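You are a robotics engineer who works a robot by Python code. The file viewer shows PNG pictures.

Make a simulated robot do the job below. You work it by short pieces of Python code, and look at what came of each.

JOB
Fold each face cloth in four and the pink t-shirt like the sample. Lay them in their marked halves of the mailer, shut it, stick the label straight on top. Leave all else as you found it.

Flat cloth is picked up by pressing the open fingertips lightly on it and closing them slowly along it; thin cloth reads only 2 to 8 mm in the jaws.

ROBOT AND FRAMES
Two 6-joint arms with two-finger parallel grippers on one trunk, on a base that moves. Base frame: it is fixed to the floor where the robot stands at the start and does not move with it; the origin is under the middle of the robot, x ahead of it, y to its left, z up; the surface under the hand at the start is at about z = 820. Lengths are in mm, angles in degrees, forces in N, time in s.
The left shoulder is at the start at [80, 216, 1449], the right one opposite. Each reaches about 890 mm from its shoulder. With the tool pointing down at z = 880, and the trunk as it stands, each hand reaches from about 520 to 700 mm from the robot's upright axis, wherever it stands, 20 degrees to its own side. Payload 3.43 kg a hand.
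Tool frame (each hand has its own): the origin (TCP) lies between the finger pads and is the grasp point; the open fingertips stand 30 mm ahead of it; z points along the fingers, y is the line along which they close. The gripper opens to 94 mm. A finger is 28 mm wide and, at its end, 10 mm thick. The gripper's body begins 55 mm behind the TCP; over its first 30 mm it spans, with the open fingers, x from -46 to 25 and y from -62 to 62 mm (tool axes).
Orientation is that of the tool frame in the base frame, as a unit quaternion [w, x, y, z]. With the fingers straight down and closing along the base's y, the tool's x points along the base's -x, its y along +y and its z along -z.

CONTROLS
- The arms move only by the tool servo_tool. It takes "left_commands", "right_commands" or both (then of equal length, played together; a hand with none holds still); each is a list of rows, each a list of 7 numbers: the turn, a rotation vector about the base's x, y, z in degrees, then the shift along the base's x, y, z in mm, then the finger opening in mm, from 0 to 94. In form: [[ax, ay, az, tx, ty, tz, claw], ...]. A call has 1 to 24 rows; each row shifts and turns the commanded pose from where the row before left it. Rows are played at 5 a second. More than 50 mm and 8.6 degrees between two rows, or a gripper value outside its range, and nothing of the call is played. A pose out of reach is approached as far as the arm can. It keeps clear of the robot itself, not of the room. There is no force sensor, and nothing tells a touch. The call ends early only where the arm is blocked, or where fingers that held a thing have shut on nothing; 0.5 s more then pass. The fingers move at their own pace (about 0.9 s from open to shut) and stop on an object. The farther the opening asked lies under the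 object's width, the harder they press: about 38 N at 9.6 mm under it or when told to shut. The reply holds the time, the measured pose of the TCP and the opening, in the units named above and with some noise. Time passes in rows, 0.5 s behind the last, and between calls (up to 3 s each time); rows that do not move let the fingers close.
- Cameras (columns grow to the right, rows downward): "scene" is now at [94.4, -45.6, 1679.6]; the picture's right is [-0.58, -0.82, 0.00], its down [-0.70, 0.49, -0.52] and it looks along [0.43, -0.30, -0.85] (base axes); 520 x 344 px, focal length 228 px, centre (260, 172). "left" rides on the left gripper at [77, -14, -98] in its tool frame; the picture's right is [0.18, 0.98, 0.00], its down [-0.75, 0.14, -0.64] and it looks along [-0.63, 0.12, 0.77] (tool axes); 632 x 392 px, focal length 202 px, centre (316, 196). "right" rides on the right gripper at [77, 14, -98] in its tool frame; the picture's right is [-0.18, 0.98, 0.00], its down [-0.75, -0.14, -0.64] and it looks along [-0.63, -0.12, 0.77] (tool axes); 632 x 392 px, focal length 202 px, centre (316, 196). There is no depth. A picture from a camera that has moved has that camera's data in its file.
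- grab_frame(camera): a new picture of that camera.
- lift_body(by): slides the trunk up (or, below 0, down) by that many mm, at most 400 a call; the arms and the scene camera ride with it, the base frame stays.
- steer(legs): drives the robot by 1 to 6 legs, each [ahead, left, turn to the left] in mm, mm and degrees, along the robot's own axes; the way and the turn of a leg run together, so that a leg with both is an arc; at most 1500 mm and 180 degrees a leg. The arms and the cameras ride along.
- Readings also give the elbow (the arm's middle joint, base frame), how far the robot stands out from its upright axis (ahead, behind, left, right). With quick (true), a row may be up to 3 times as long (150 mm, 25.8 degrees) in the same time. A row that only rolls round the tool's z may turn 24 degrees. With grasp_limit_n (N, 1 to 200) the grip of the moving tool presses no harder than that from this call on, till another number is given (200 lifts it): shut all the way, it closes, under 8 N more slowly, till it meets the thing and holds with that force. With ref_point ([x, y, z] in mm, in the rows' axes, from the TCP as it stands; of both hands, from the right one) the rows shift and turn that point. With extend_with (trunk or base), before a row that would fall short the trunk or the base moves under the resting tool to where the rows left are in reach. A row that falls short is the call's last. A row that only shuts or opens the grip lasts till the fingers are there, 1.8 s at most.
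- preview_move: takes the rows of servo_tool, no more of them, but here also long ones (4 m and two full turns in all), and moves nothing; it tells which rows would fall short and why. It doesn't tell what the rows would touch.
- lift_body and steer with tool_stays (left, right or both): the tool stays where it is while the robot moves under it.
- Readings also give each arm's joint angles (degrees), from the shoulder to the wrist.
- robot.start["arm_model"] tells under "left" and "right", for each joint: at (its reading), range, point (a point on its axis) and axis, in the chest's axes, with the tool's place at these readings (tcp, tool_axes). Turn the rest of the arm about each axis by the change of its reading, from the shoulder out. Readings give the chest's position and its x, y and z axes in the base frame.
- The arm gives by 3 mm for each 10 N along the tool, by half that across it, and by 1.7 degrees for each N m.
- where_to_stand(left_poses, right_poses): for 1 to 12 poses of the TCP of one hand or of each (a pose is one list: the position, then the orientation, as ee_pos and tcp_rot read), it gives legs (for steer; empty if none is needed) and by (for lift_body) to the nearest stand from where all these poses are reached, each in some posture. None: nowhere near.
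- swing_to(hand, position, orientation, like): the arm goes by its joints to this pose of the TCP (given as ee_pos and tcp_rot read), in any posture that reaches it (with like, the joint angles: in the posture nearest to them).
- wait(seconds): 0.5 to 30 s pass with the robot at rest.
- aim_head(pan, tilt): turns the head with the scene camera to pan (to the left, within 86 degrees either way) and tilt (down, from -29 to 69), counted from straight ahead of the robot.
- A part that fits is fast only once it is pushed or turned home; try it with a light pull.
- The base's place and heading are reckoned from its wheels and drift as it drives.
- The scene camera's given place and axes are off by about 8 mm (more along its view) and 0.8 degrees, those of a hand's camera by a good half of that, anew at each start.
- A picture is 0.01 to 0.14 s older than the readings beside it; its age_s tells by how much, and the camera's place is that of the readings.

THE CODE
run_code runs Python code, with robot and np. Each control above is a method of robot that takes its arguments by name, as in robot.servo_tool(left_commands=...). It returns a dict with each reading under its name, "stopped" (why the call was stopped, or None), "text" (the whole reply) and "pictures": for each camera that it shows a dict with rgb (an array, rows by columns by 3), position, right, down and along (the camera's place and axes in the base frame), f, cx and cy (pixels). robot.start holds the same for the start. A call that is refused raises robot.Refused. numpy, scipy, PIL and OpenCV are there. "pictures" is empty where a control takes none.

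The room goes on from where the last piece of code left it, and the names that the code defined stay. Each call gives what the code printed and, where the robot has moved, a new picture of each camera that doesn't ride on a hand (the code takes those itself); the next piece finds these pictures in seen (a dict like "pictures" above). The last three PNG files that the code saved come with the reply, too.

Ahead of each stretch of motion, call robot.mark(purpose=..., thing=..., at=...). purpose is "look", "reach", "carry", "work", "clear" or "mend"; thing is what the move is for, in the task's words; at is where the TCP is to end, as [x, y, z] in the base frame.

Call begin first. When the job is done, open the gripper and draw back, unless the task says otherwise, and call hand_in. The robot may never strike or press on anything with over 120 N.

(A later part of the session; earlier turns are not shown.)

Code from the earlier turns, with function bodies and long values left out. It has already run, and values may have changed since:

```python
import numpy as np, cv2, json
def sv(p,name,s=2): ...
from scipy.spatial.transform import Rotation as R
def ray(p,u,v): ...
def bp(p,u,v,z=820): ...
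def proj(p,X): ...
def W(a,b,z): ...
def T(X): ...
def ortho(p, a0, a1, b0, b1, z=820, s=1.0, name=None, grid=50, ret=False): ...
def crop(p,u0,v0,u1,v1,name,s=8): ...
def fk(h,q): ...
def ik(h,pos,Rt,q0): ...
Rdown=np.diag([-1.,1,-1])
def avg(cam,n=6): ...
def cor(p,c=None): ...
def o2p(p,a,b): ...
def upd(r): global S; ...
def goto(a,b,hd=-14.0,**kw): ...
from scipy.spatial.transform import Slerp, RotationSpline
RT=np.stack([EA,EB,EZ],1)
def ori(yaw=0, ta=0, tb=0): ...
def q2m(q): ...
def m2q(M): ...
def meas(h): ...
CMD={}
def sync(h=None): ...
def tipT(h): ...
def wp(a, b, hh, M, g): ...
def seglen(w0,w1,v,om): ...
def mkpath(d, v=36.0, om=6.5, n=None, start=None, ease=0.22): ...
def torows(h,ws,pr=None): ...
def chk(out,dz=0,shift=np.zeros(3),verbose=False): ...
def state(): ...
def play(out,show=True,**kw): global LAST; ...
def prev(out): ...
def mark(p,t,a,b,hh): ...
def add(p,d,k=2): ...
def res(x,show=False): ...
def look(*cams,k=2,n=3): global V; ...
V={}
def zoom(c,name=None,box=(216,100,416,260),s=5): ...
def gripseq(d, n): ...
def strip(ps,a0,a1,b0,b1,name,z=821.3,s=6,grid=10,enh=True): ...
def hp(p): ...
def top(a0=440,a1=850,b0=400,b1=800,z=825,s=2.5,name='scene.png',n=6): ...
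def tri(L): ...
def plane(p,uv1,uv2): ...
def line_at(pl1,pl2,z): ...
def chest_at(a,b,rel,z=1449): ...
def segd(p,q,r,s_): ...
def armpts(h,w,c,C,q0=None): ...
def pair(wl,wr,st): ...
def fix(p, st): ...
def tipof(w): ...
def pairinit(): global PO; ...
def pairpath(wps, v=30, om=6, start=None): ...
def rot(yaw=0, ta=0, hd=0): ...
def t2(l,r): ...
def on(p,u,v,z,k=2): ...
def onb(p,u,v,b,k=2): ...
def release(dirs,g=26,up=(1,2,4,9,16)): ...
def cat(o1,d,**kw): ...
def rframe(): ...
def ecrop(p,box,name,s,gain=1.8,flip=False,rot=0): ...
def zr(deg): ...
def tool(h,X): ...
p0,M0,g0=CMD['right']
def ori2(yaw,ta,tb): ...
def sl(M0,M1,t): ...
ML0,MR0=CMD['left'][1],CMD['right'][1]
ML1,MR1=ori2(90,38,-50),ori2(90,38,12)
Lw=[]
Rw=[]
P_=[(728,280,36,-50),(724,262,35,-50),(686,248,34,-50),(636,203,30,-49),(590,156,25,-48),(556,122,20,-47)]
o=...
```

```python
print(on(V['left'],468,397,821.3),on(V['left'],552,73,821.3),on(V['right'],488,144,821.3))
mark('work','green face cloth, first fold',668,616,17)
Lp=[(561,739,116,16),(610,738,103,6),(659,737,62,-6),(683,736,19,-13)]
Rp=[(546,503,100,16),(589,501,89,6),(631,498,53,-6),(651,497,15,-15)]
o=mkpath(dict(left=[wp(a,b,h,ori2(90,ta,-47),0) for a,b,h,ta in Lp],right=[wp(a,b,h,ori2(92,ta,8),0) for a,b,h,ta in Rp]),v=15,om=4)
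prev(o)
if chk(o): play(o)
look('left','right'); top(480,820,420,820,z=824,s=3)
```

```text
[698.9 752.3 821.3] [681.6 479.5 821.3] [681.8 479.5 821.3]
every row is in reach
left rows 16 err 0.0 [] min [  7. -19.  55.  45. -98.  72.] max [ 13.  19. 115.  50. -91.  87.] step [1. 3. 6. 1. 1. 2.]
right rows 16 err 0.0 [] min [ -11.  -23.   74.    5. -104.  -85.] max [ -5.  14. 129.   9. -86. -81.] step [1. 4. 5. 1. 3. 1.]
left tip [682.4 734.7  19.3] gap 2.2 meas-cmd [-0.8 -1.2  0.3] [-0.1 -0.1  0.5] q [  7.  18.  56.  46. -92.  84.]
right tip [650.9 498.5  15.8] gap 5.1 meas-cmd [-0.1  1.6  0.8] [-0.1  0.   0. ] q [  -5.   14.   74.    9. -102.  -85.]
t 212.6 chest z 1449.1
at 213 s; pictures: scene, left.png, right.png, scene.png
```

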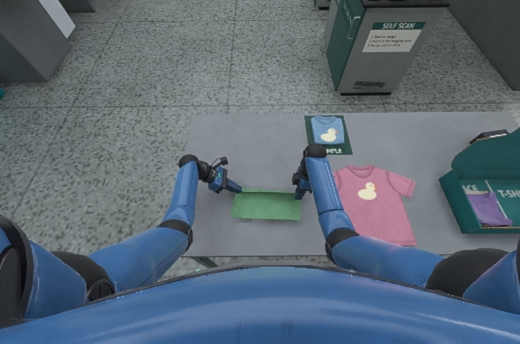

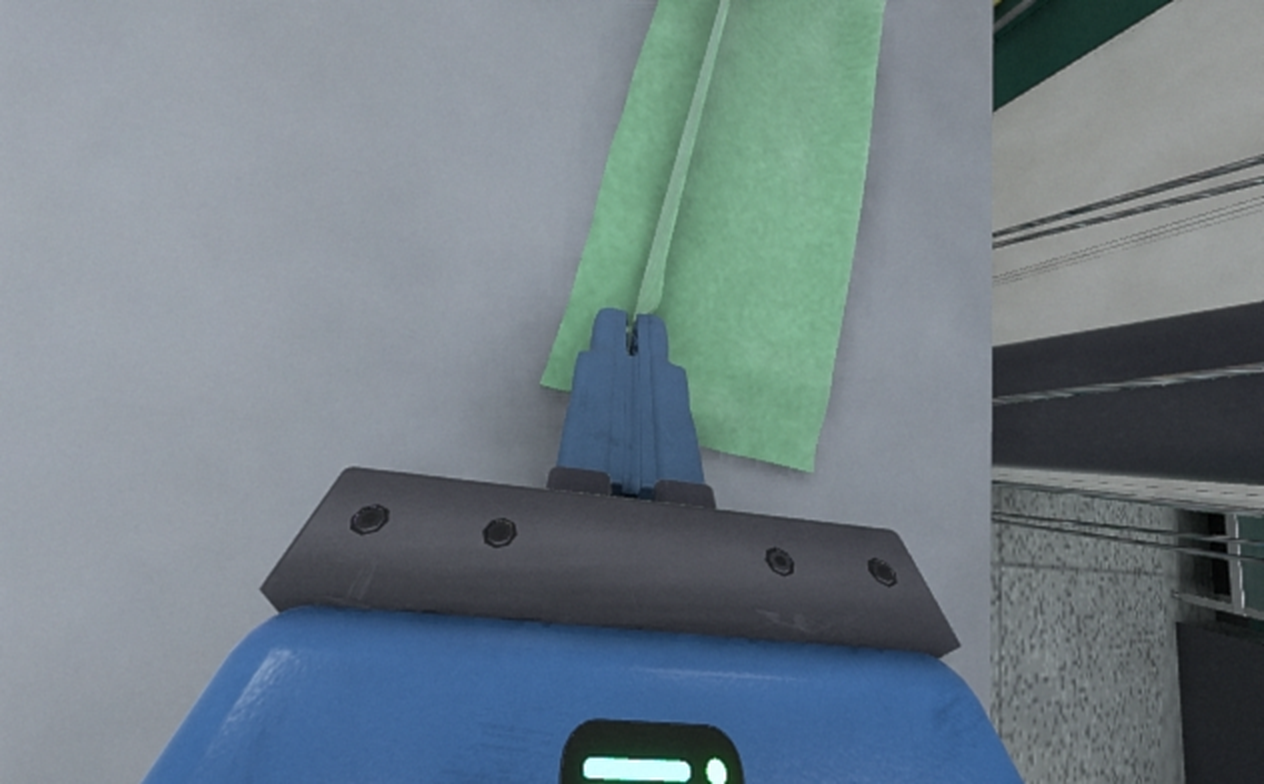

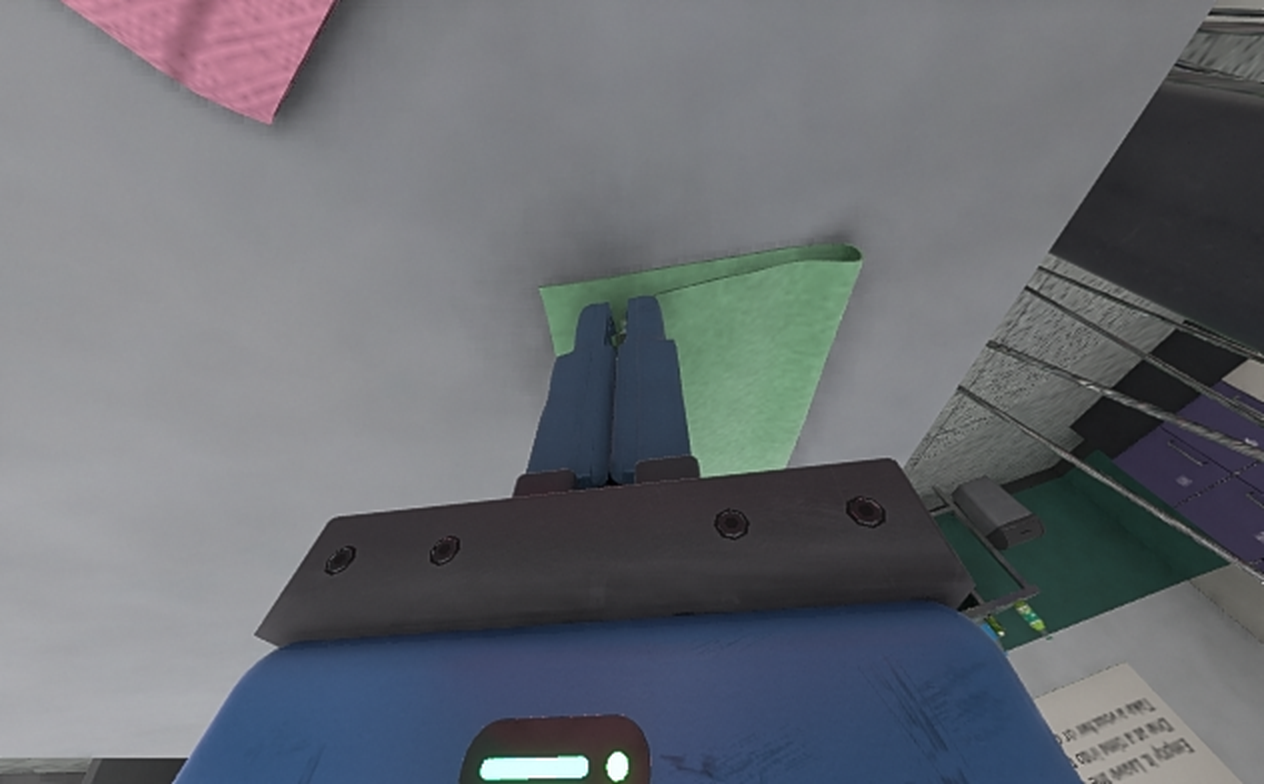

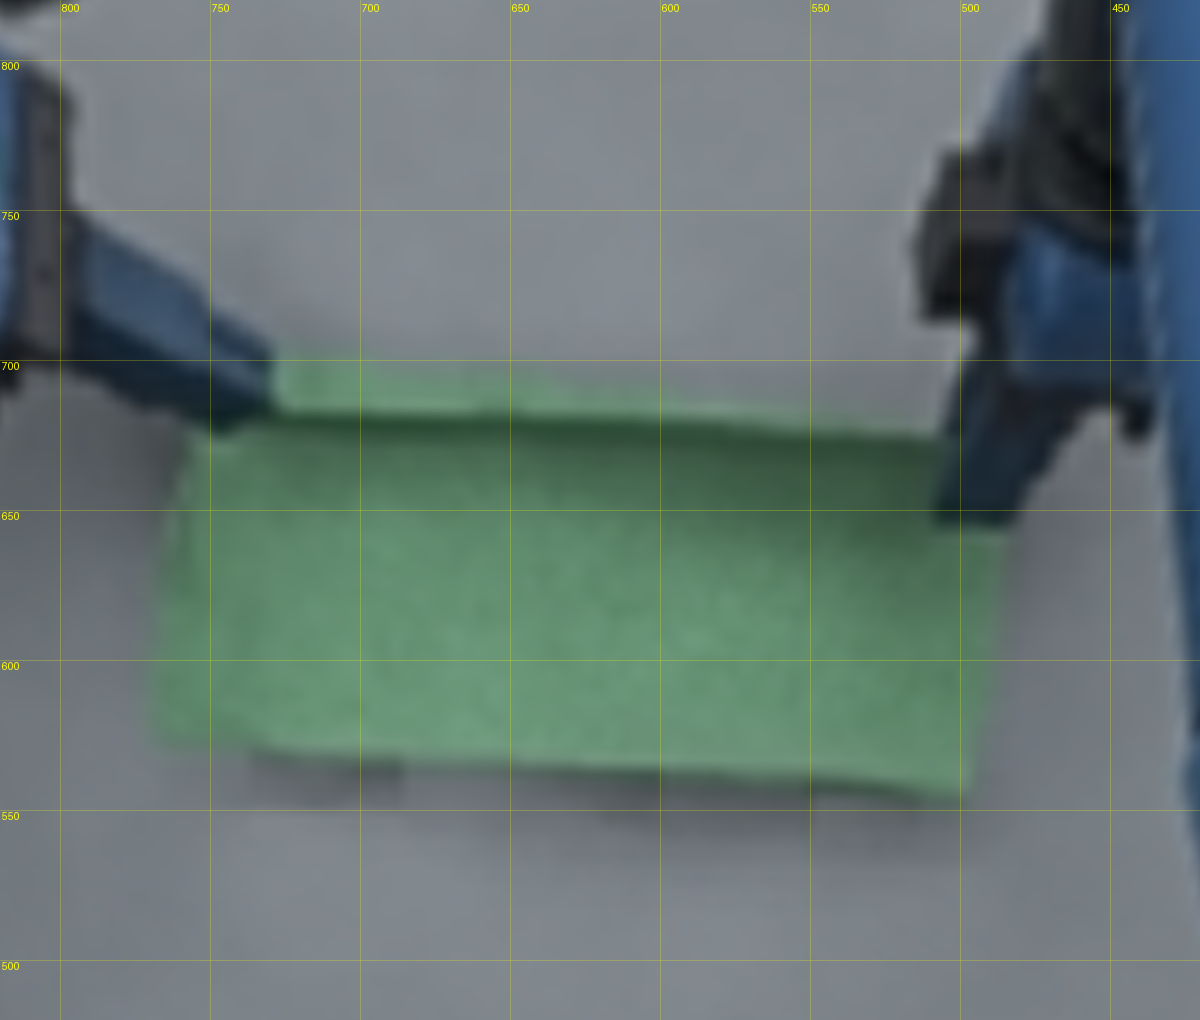

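```python
mark('clear','green face cloth',690,760,70)
o=release(dict(left=(1.2,1.6),right=(1.6,0)),g=24,up=(1.2,3,6,12,22))
o=cat(o,dict(left=[wp(690,755,74,ori2(70,-4,-22),48)],right=[wp(675,497,74,ori2(92,-3,2),48)]),v=18,om=6)
if chk(o): play(o)
look('right'); top(480,820,420,820,z=824,s=3)
```

```text
left rows 13 err 0.0 [] min [  -2.   12.   55.   23. -101.   77.] max [  8.  20.  86.  45. -92.  86.] step [2. 1. 4. 3. 2. 2.]
right rows 13 err 0.0 [] min [  -9.   10.   74.    2. -106.  -85.] max [  -5.   16.   91.   10. -102.  -83.] step [1. 1. 2. 1. 2. 0.]
left tip [690.3 756.1  74.2] gap 48.3 meas-cmd [0.3 1.1 0.2] [-0. -0. -0.] q [  -2.   12.   86.   22. -101.   76.]
right tip [675.3 496.9  74.5] gap 46.7 meas-cmd [ 0.4 -0.2  0.5] [ 0.1  0.2 -0.1] q [  -9.   11.   91.    3. -105.  -83.]
t 215.6 chest z 1449.1
at 216 s; pictures: scene, right.png, scene.png
```

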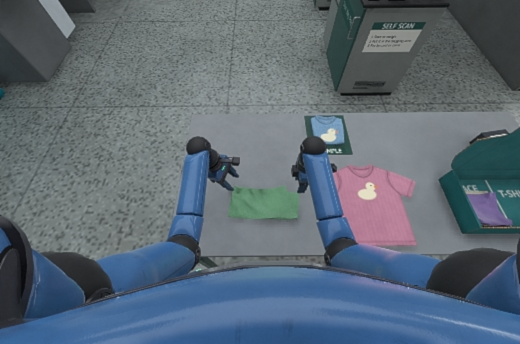

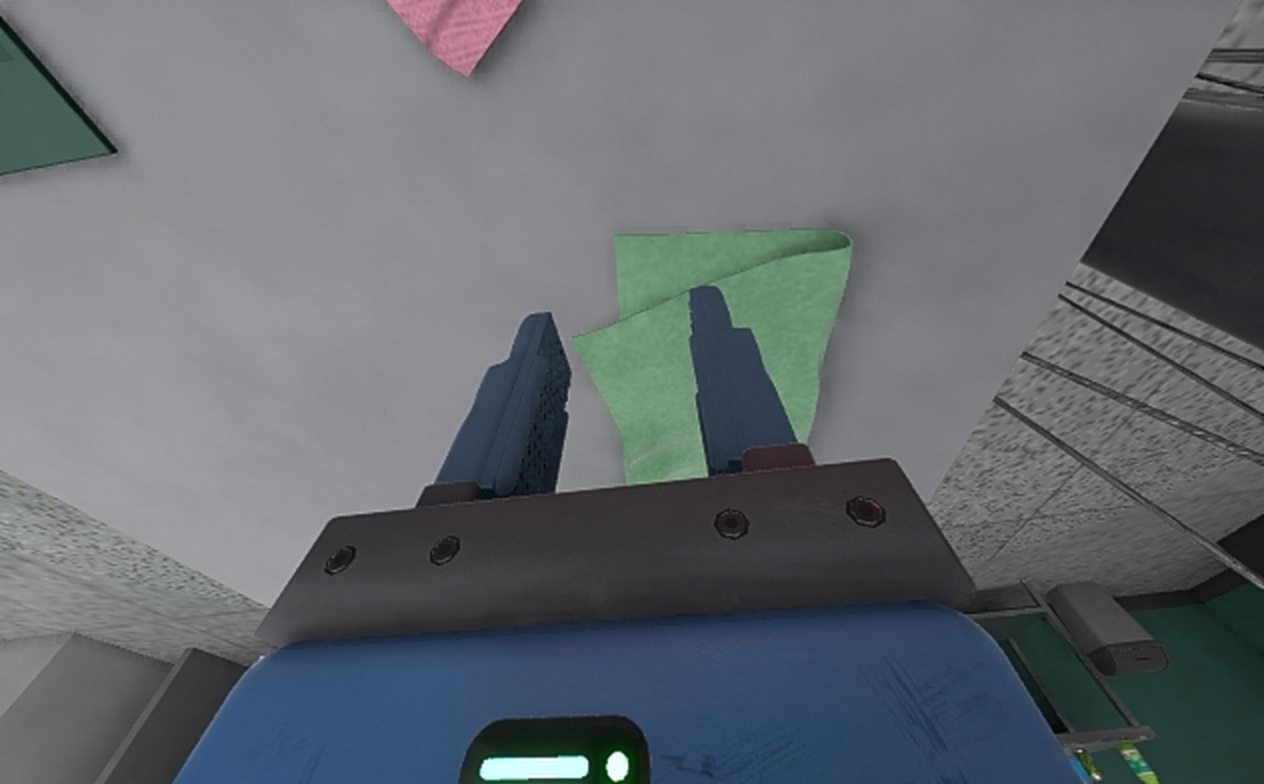

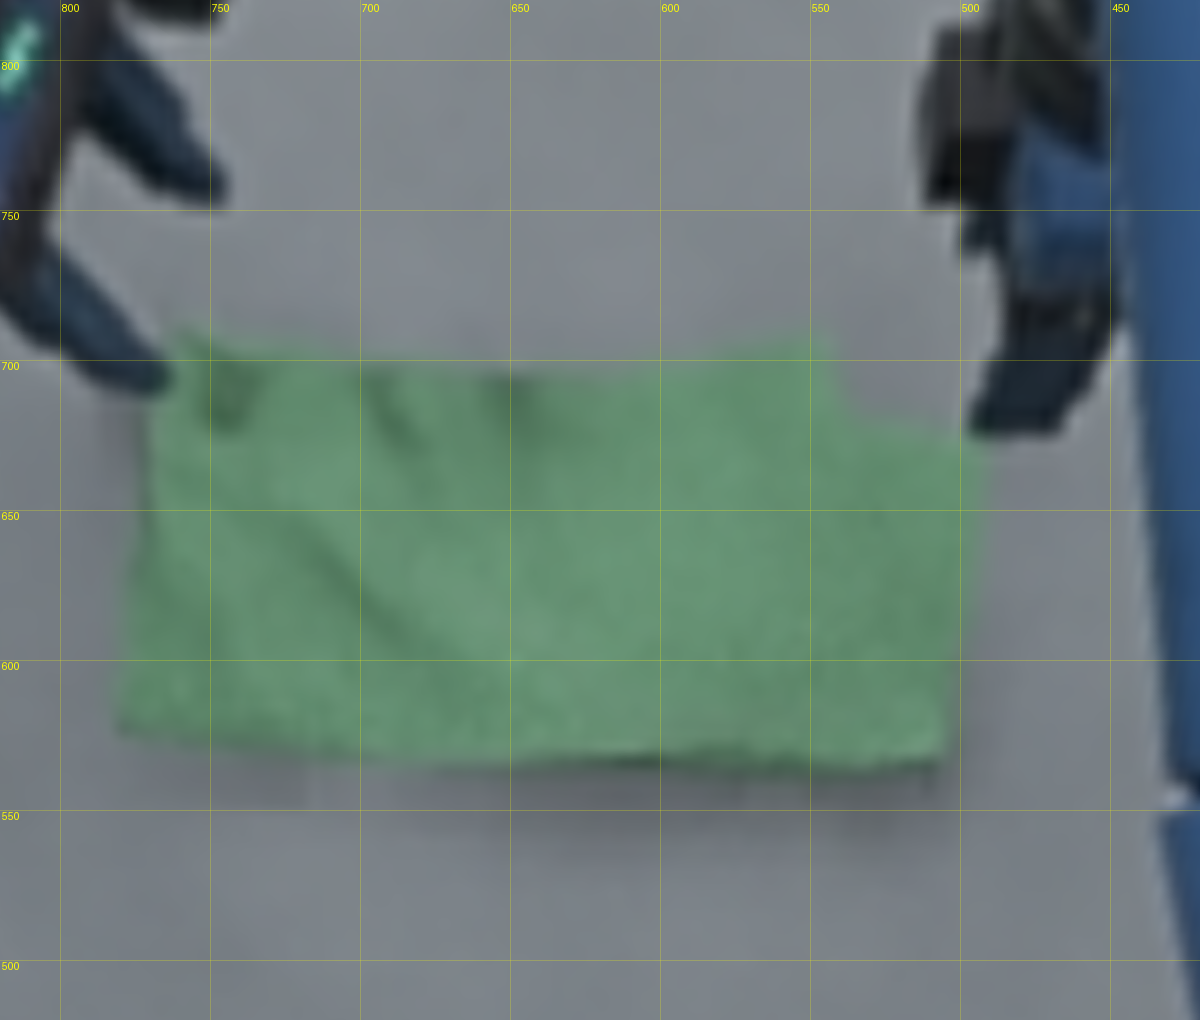

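```python
look('left'); ortho(cor(V['left']),540,740,460,800,z=824,s=4.4,grid=20,name='o1.png'); ortho(cor(V['right']),540,740,460,800,z=822,s=4.4,grid=20,name='o2.png')
```

```text
at 216 s; pictures: left.png, o1.png, o2.png
```

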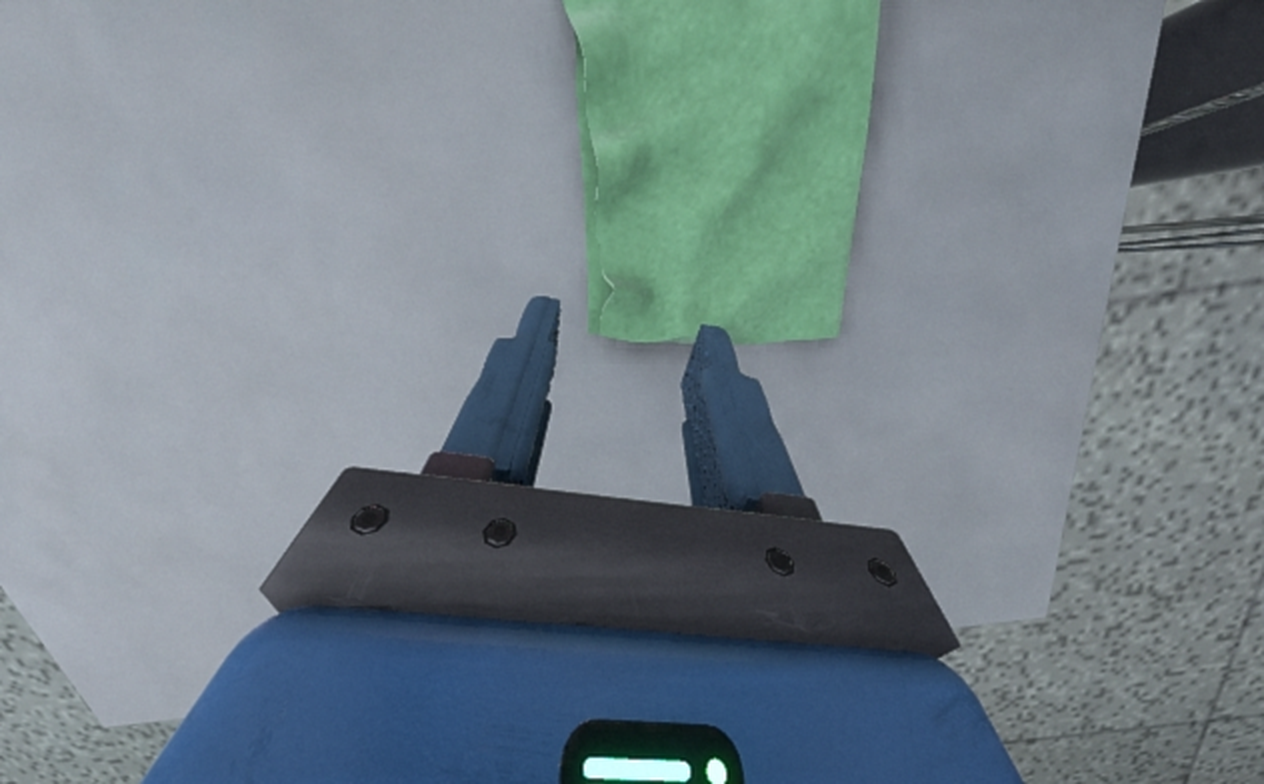

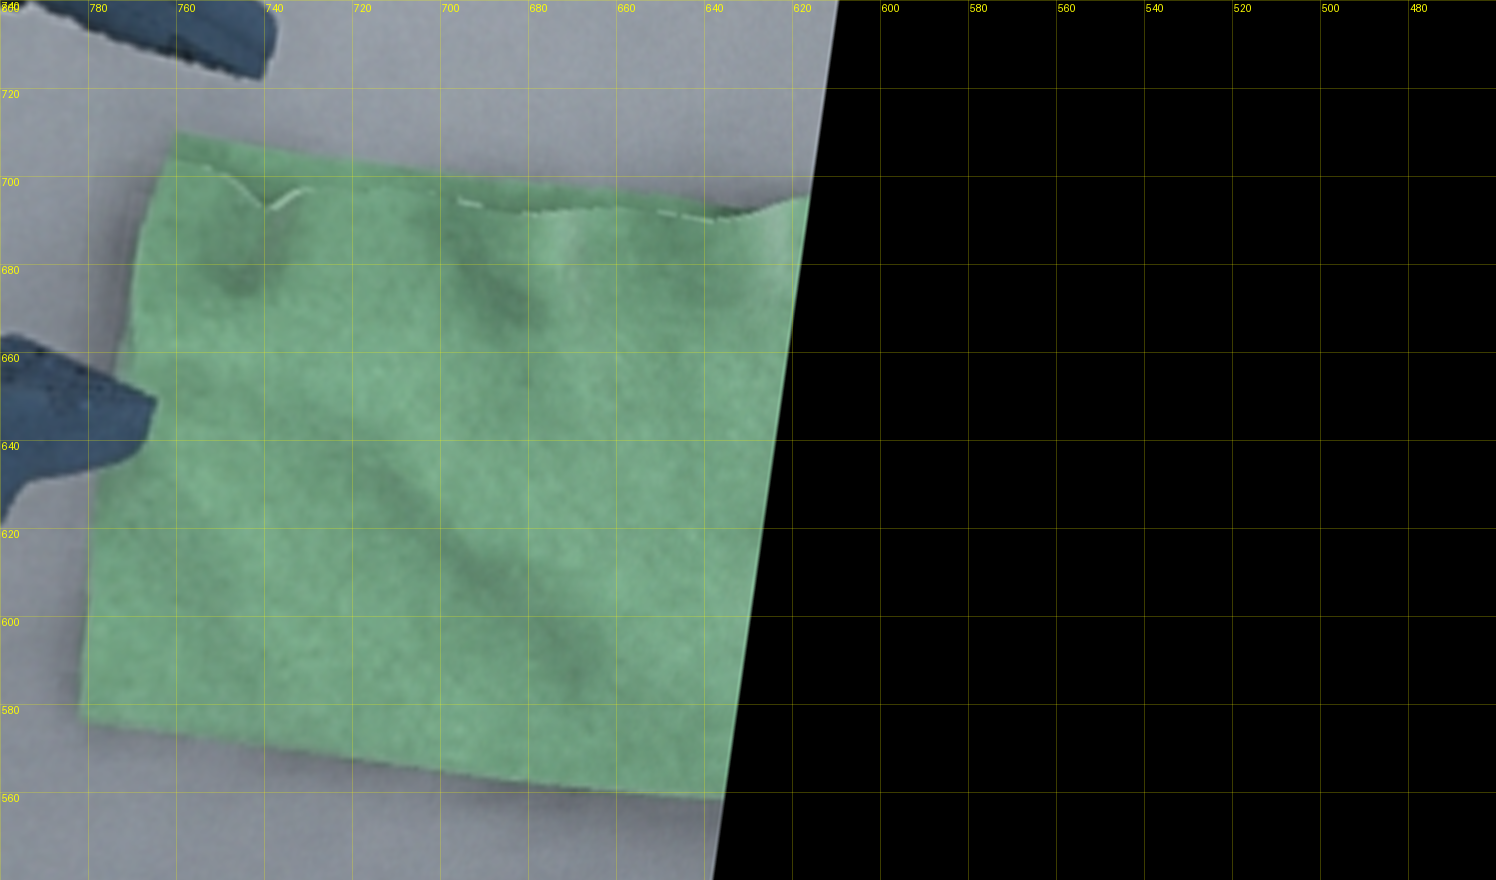

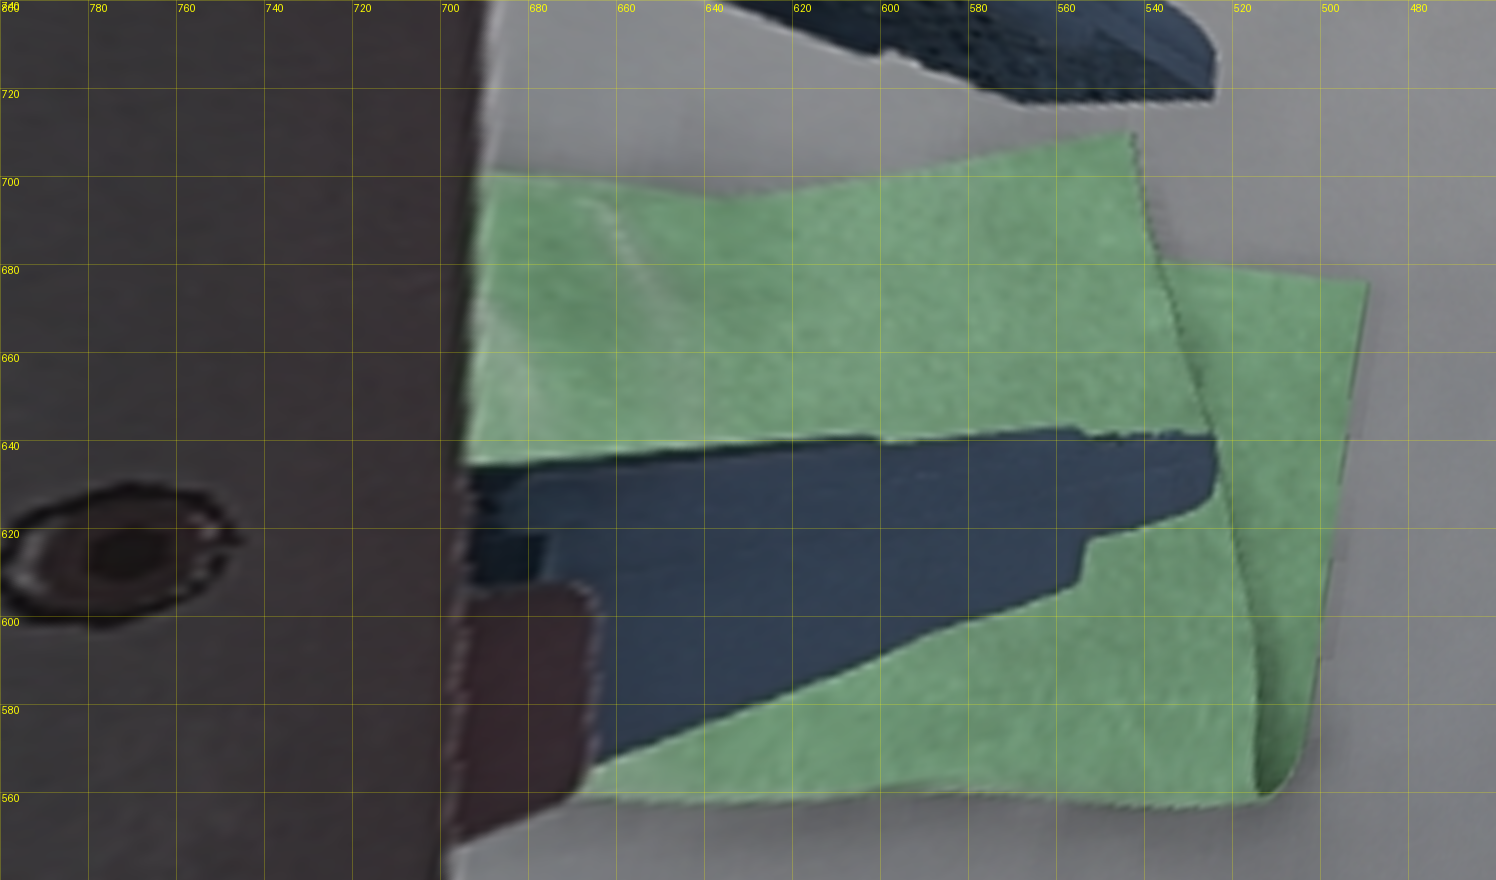

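```python
state()
look('scene','left','right')
```

```text
left tip [690.3 756.1  74.2] gap 48.3 meas-cmd [0.3 1.1 0.2] [-0. -0. -0.] q [  -2.   12.   86.   22. -101.   76.]
right tip [675.3 496.9  74.5] gap 46.7 meas-cmd [ 0.4 -0.2  0.5] [ 0.1  0.2 -0.1] q [  -9.   11.   91.    3. -105.  -83.]
t 215.6 chest z 1449.1
at 216 s; pictures: scene.png, left.png, right.png
```

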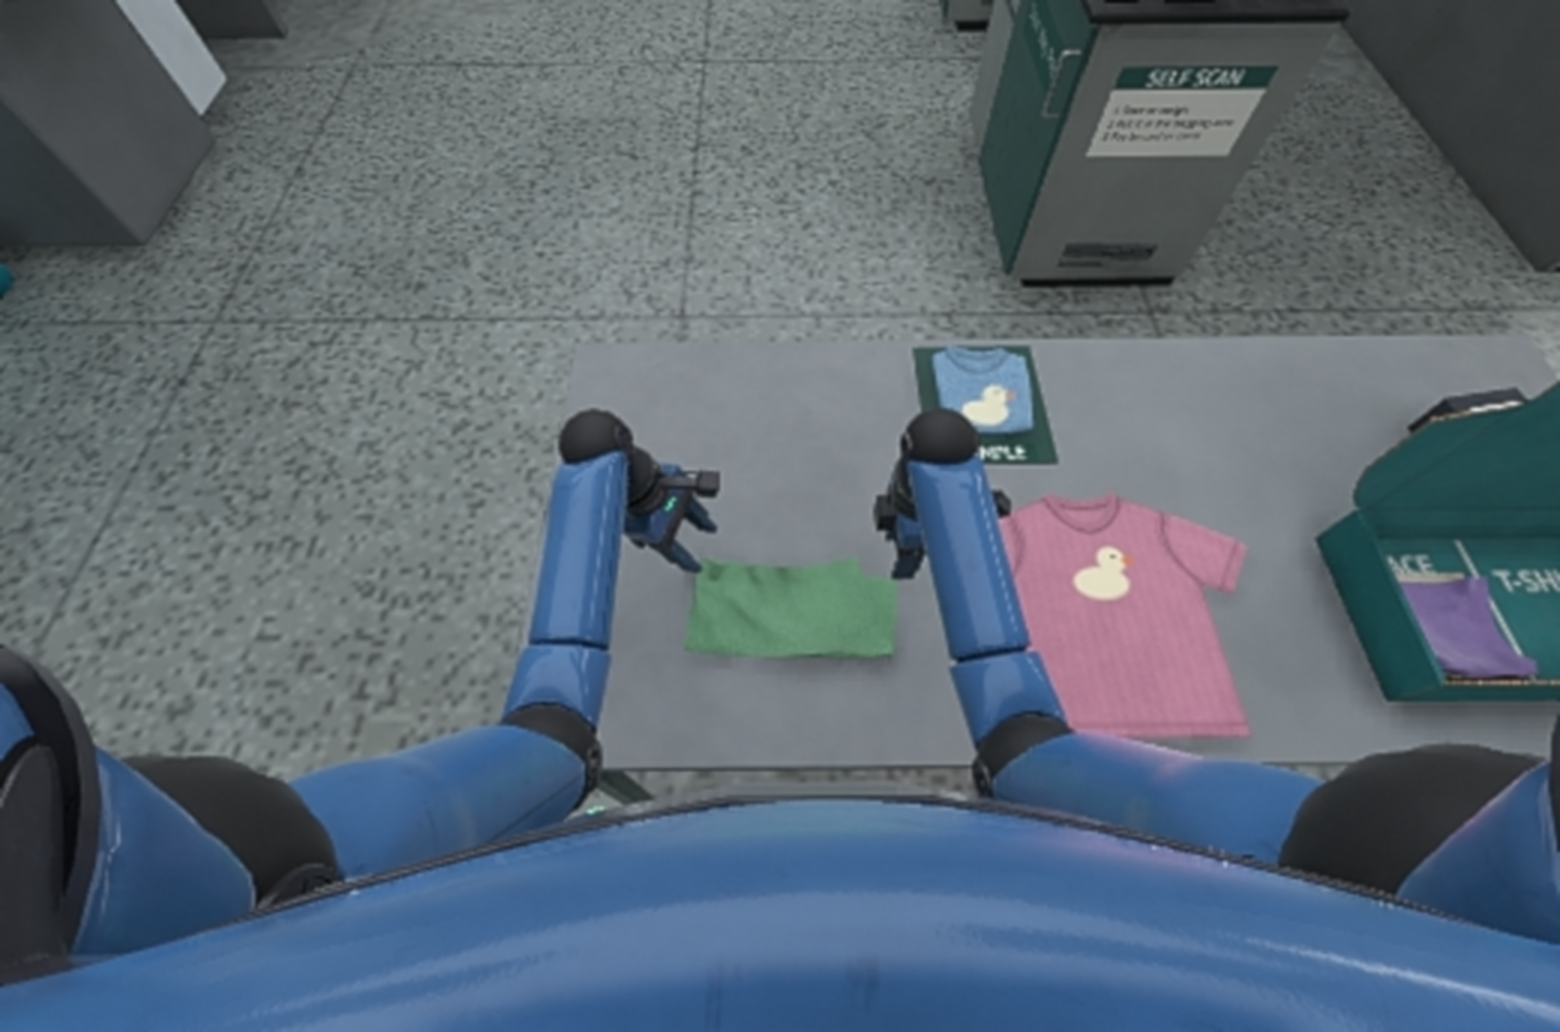

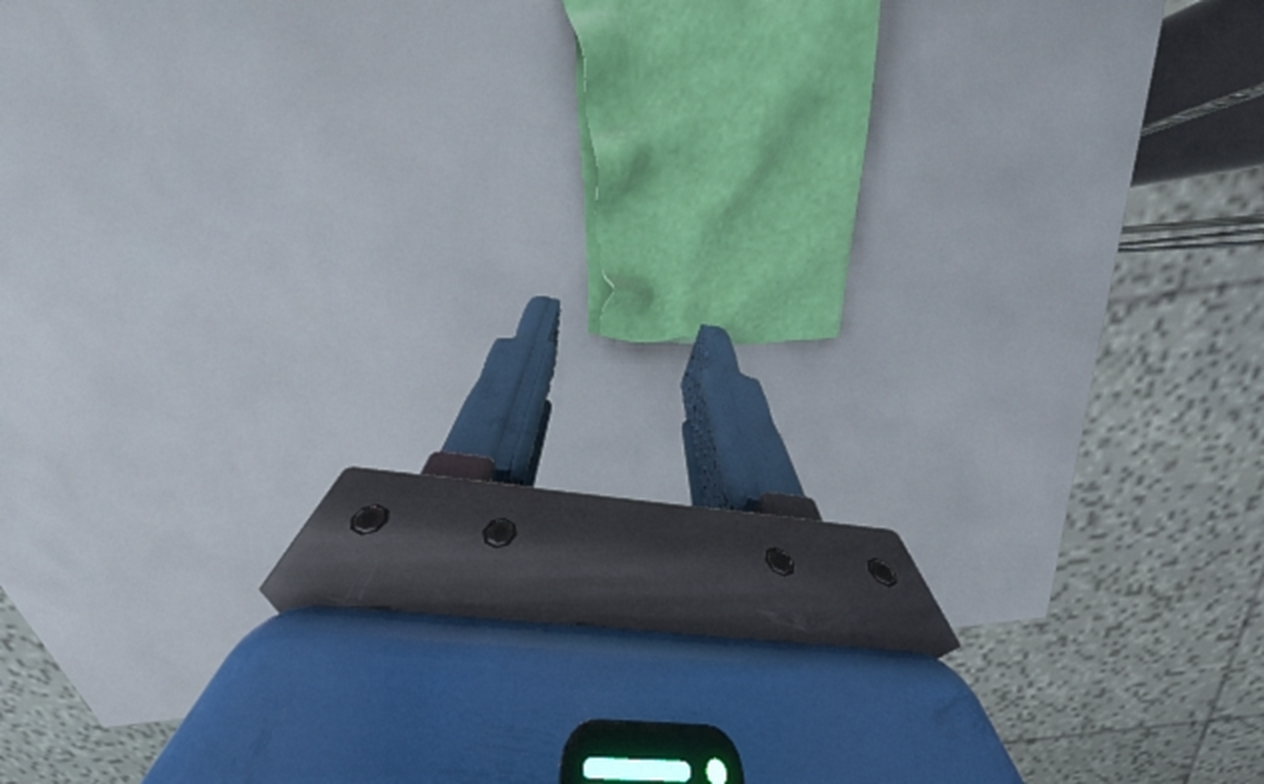

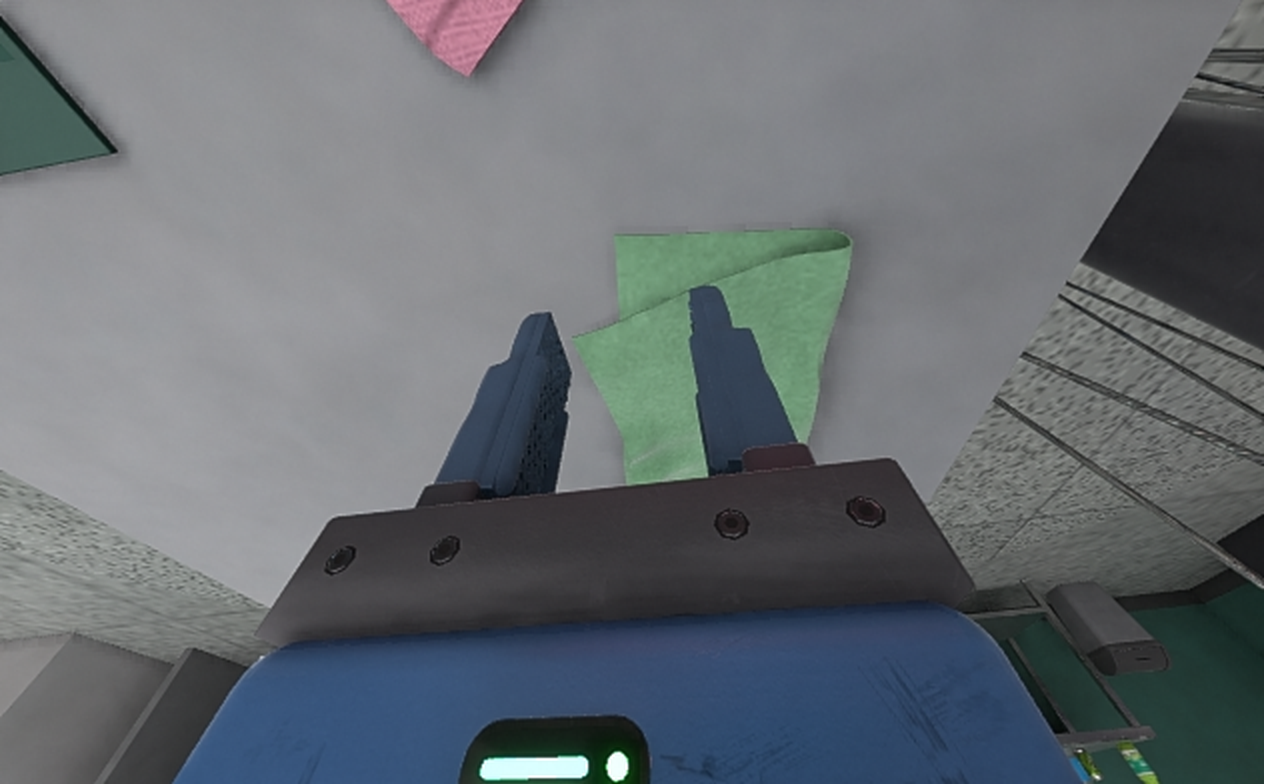

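```python
print(np.round(ori2(92,-3,2),3)); print(np.round(ori(90,0,0),3)); print(np.round(ori(0,0,0),3))
print(W(0,0,820), W(100,0,820), T(W(100,0,820)))
top(480,800,420,840,z=824,s=3,name='scene.png')
ortho(cor(V['right']),480,800,420,840,z=824,s=3,name='right.png')
ortho(cor(V['left']),480,800,420,840,z=824,s=3,name='left.png')
```

```text
[[-0.21  -0.977 -0.042]
 [-0.977  0.208  0.047]
 [-0.037  0.051 -0.998]]
[[-0.242 -0.97   0.   ]
 [-0.97   0.242  0.   ]
 [ 0.     0.    -1.   ]]
[[-0.97   0.242  0.   ]
 [ 0.242  0.97   0.   ]
 [ 0.     0.    -1.   ]]
[  0.   0. 820.] [ 97.02957263 -24.19218956 820.        ] [100.  -0. 820.]
at 216 s; pictures: scene.png, right.png, left.png
```

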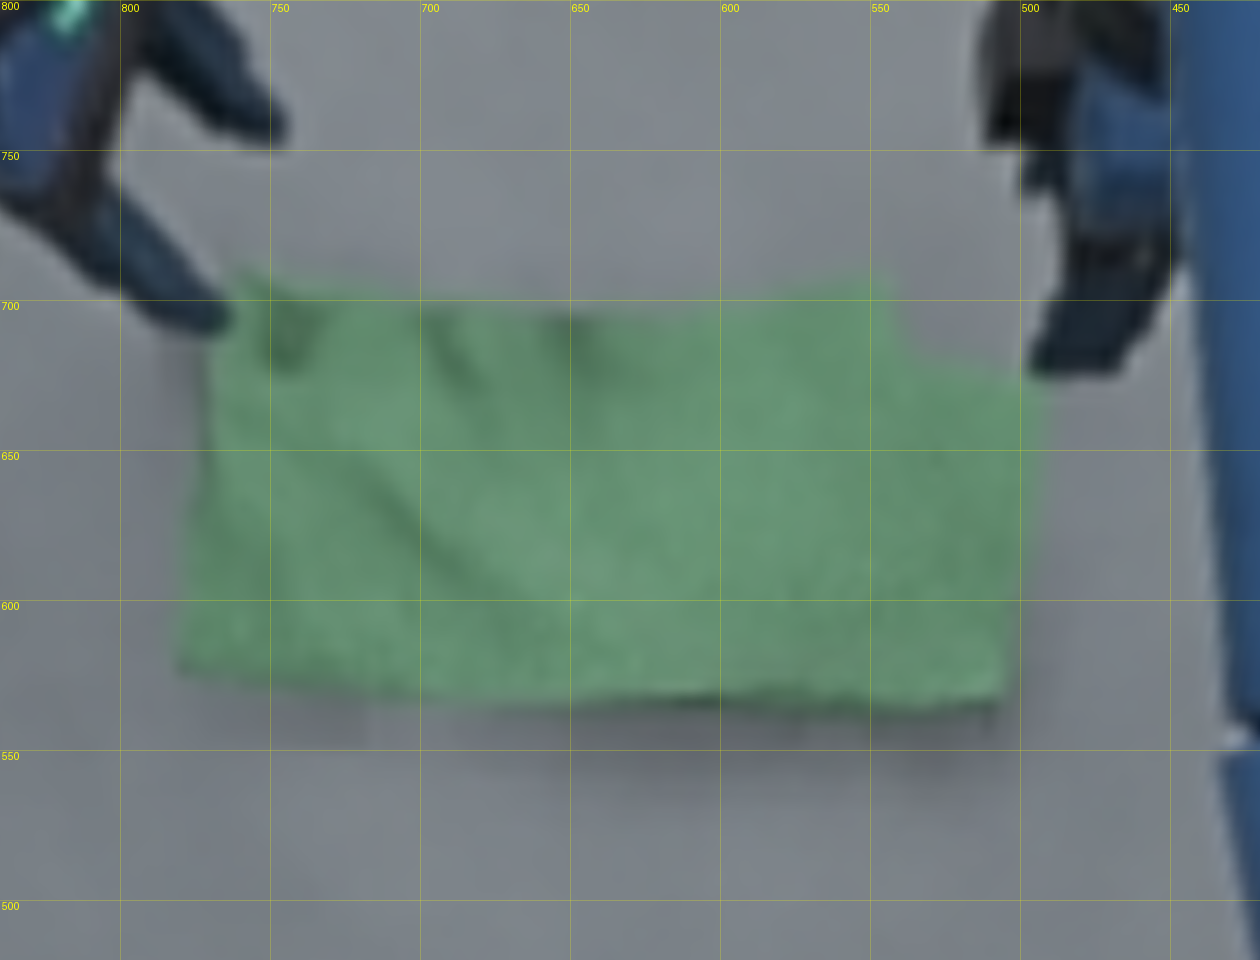

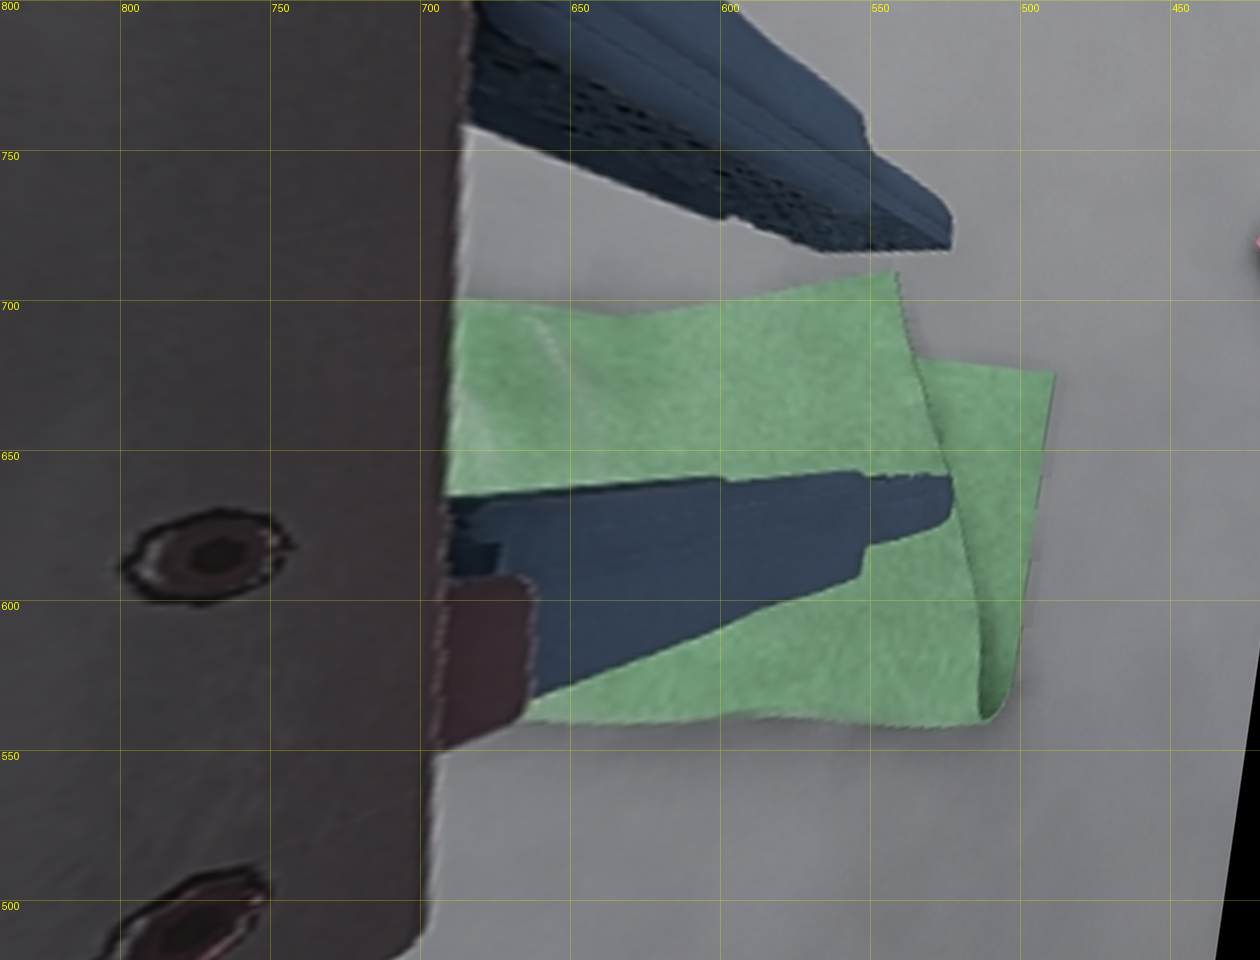

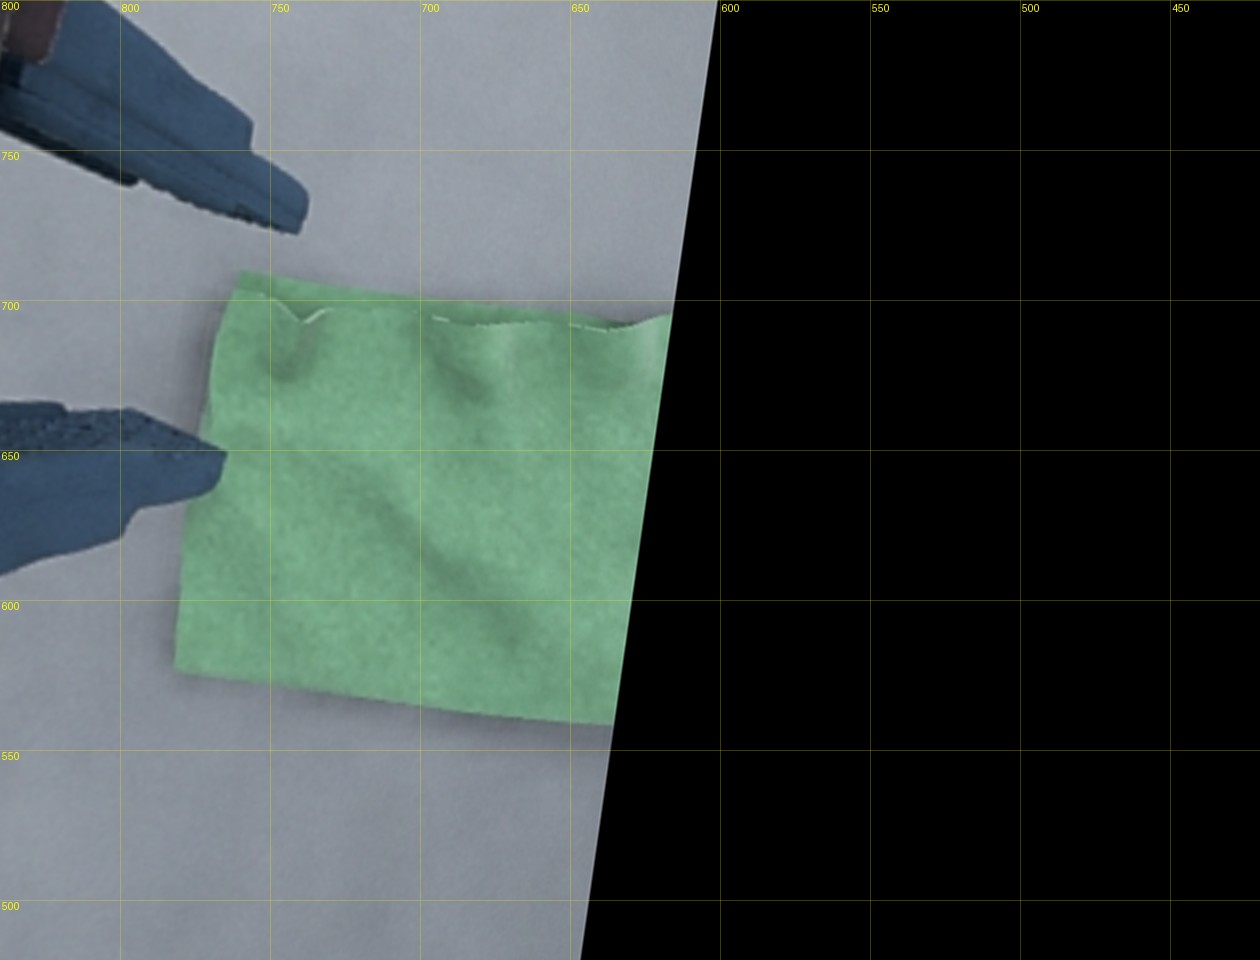

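```python
mark('mend','green face cloth',690,560,0)
ML=ori2(70,-4,-22); MR=ori2(92,-5,1)
o=mkpath({'left':[wp(690,748,30,ML,20),wp(690,746,8,ML,12)],'right':[wp(706,556,26,MR,40),wp(708,559,1,MR,40)]},v=[26,11])
chk(o)
play(o,show=False)
o=gripseq({'right':((-19,0,-1),0)},8); o['right']+= [(o['right'][-1][0]+np.array([0,0,1.3*k]),MR,0) for k in (1,2)]
play(o)
look('scene','left','right')
```

```text
left rows 7 err 0.0 [] min [ -3.  12.  73.  22. -99.  73.] max [ -2.  13.  85.  22. -89.  76.] step [0. 0. 2. 0. 2. 1.]
right rows 7 err 0.0 [] min [ -16.   12.   64.    2. -103.  -82.] max [-10.  21.  88.   2. -89. -76.] step [3. 3. 7. 0. 3. 2.]
left tip [691.  747.1   8.6] gap 10.5 meas-cmd [0.9 1.1 0.7] [-0.  -0.2 -0.2] q [ -3.  13.  73.  22. -89.  73.]
right tip [688.6 559.1   2.7] gap 0.0 meas-cmd [-0.3  0.1  0.1] [0.1 0.2 0.1] q [-16.  17.  69.   2. -91. -76.]
t 219.5 chest z 1449.1
at 220 s; pictures: scene, scene.png, left.png, right.png
```

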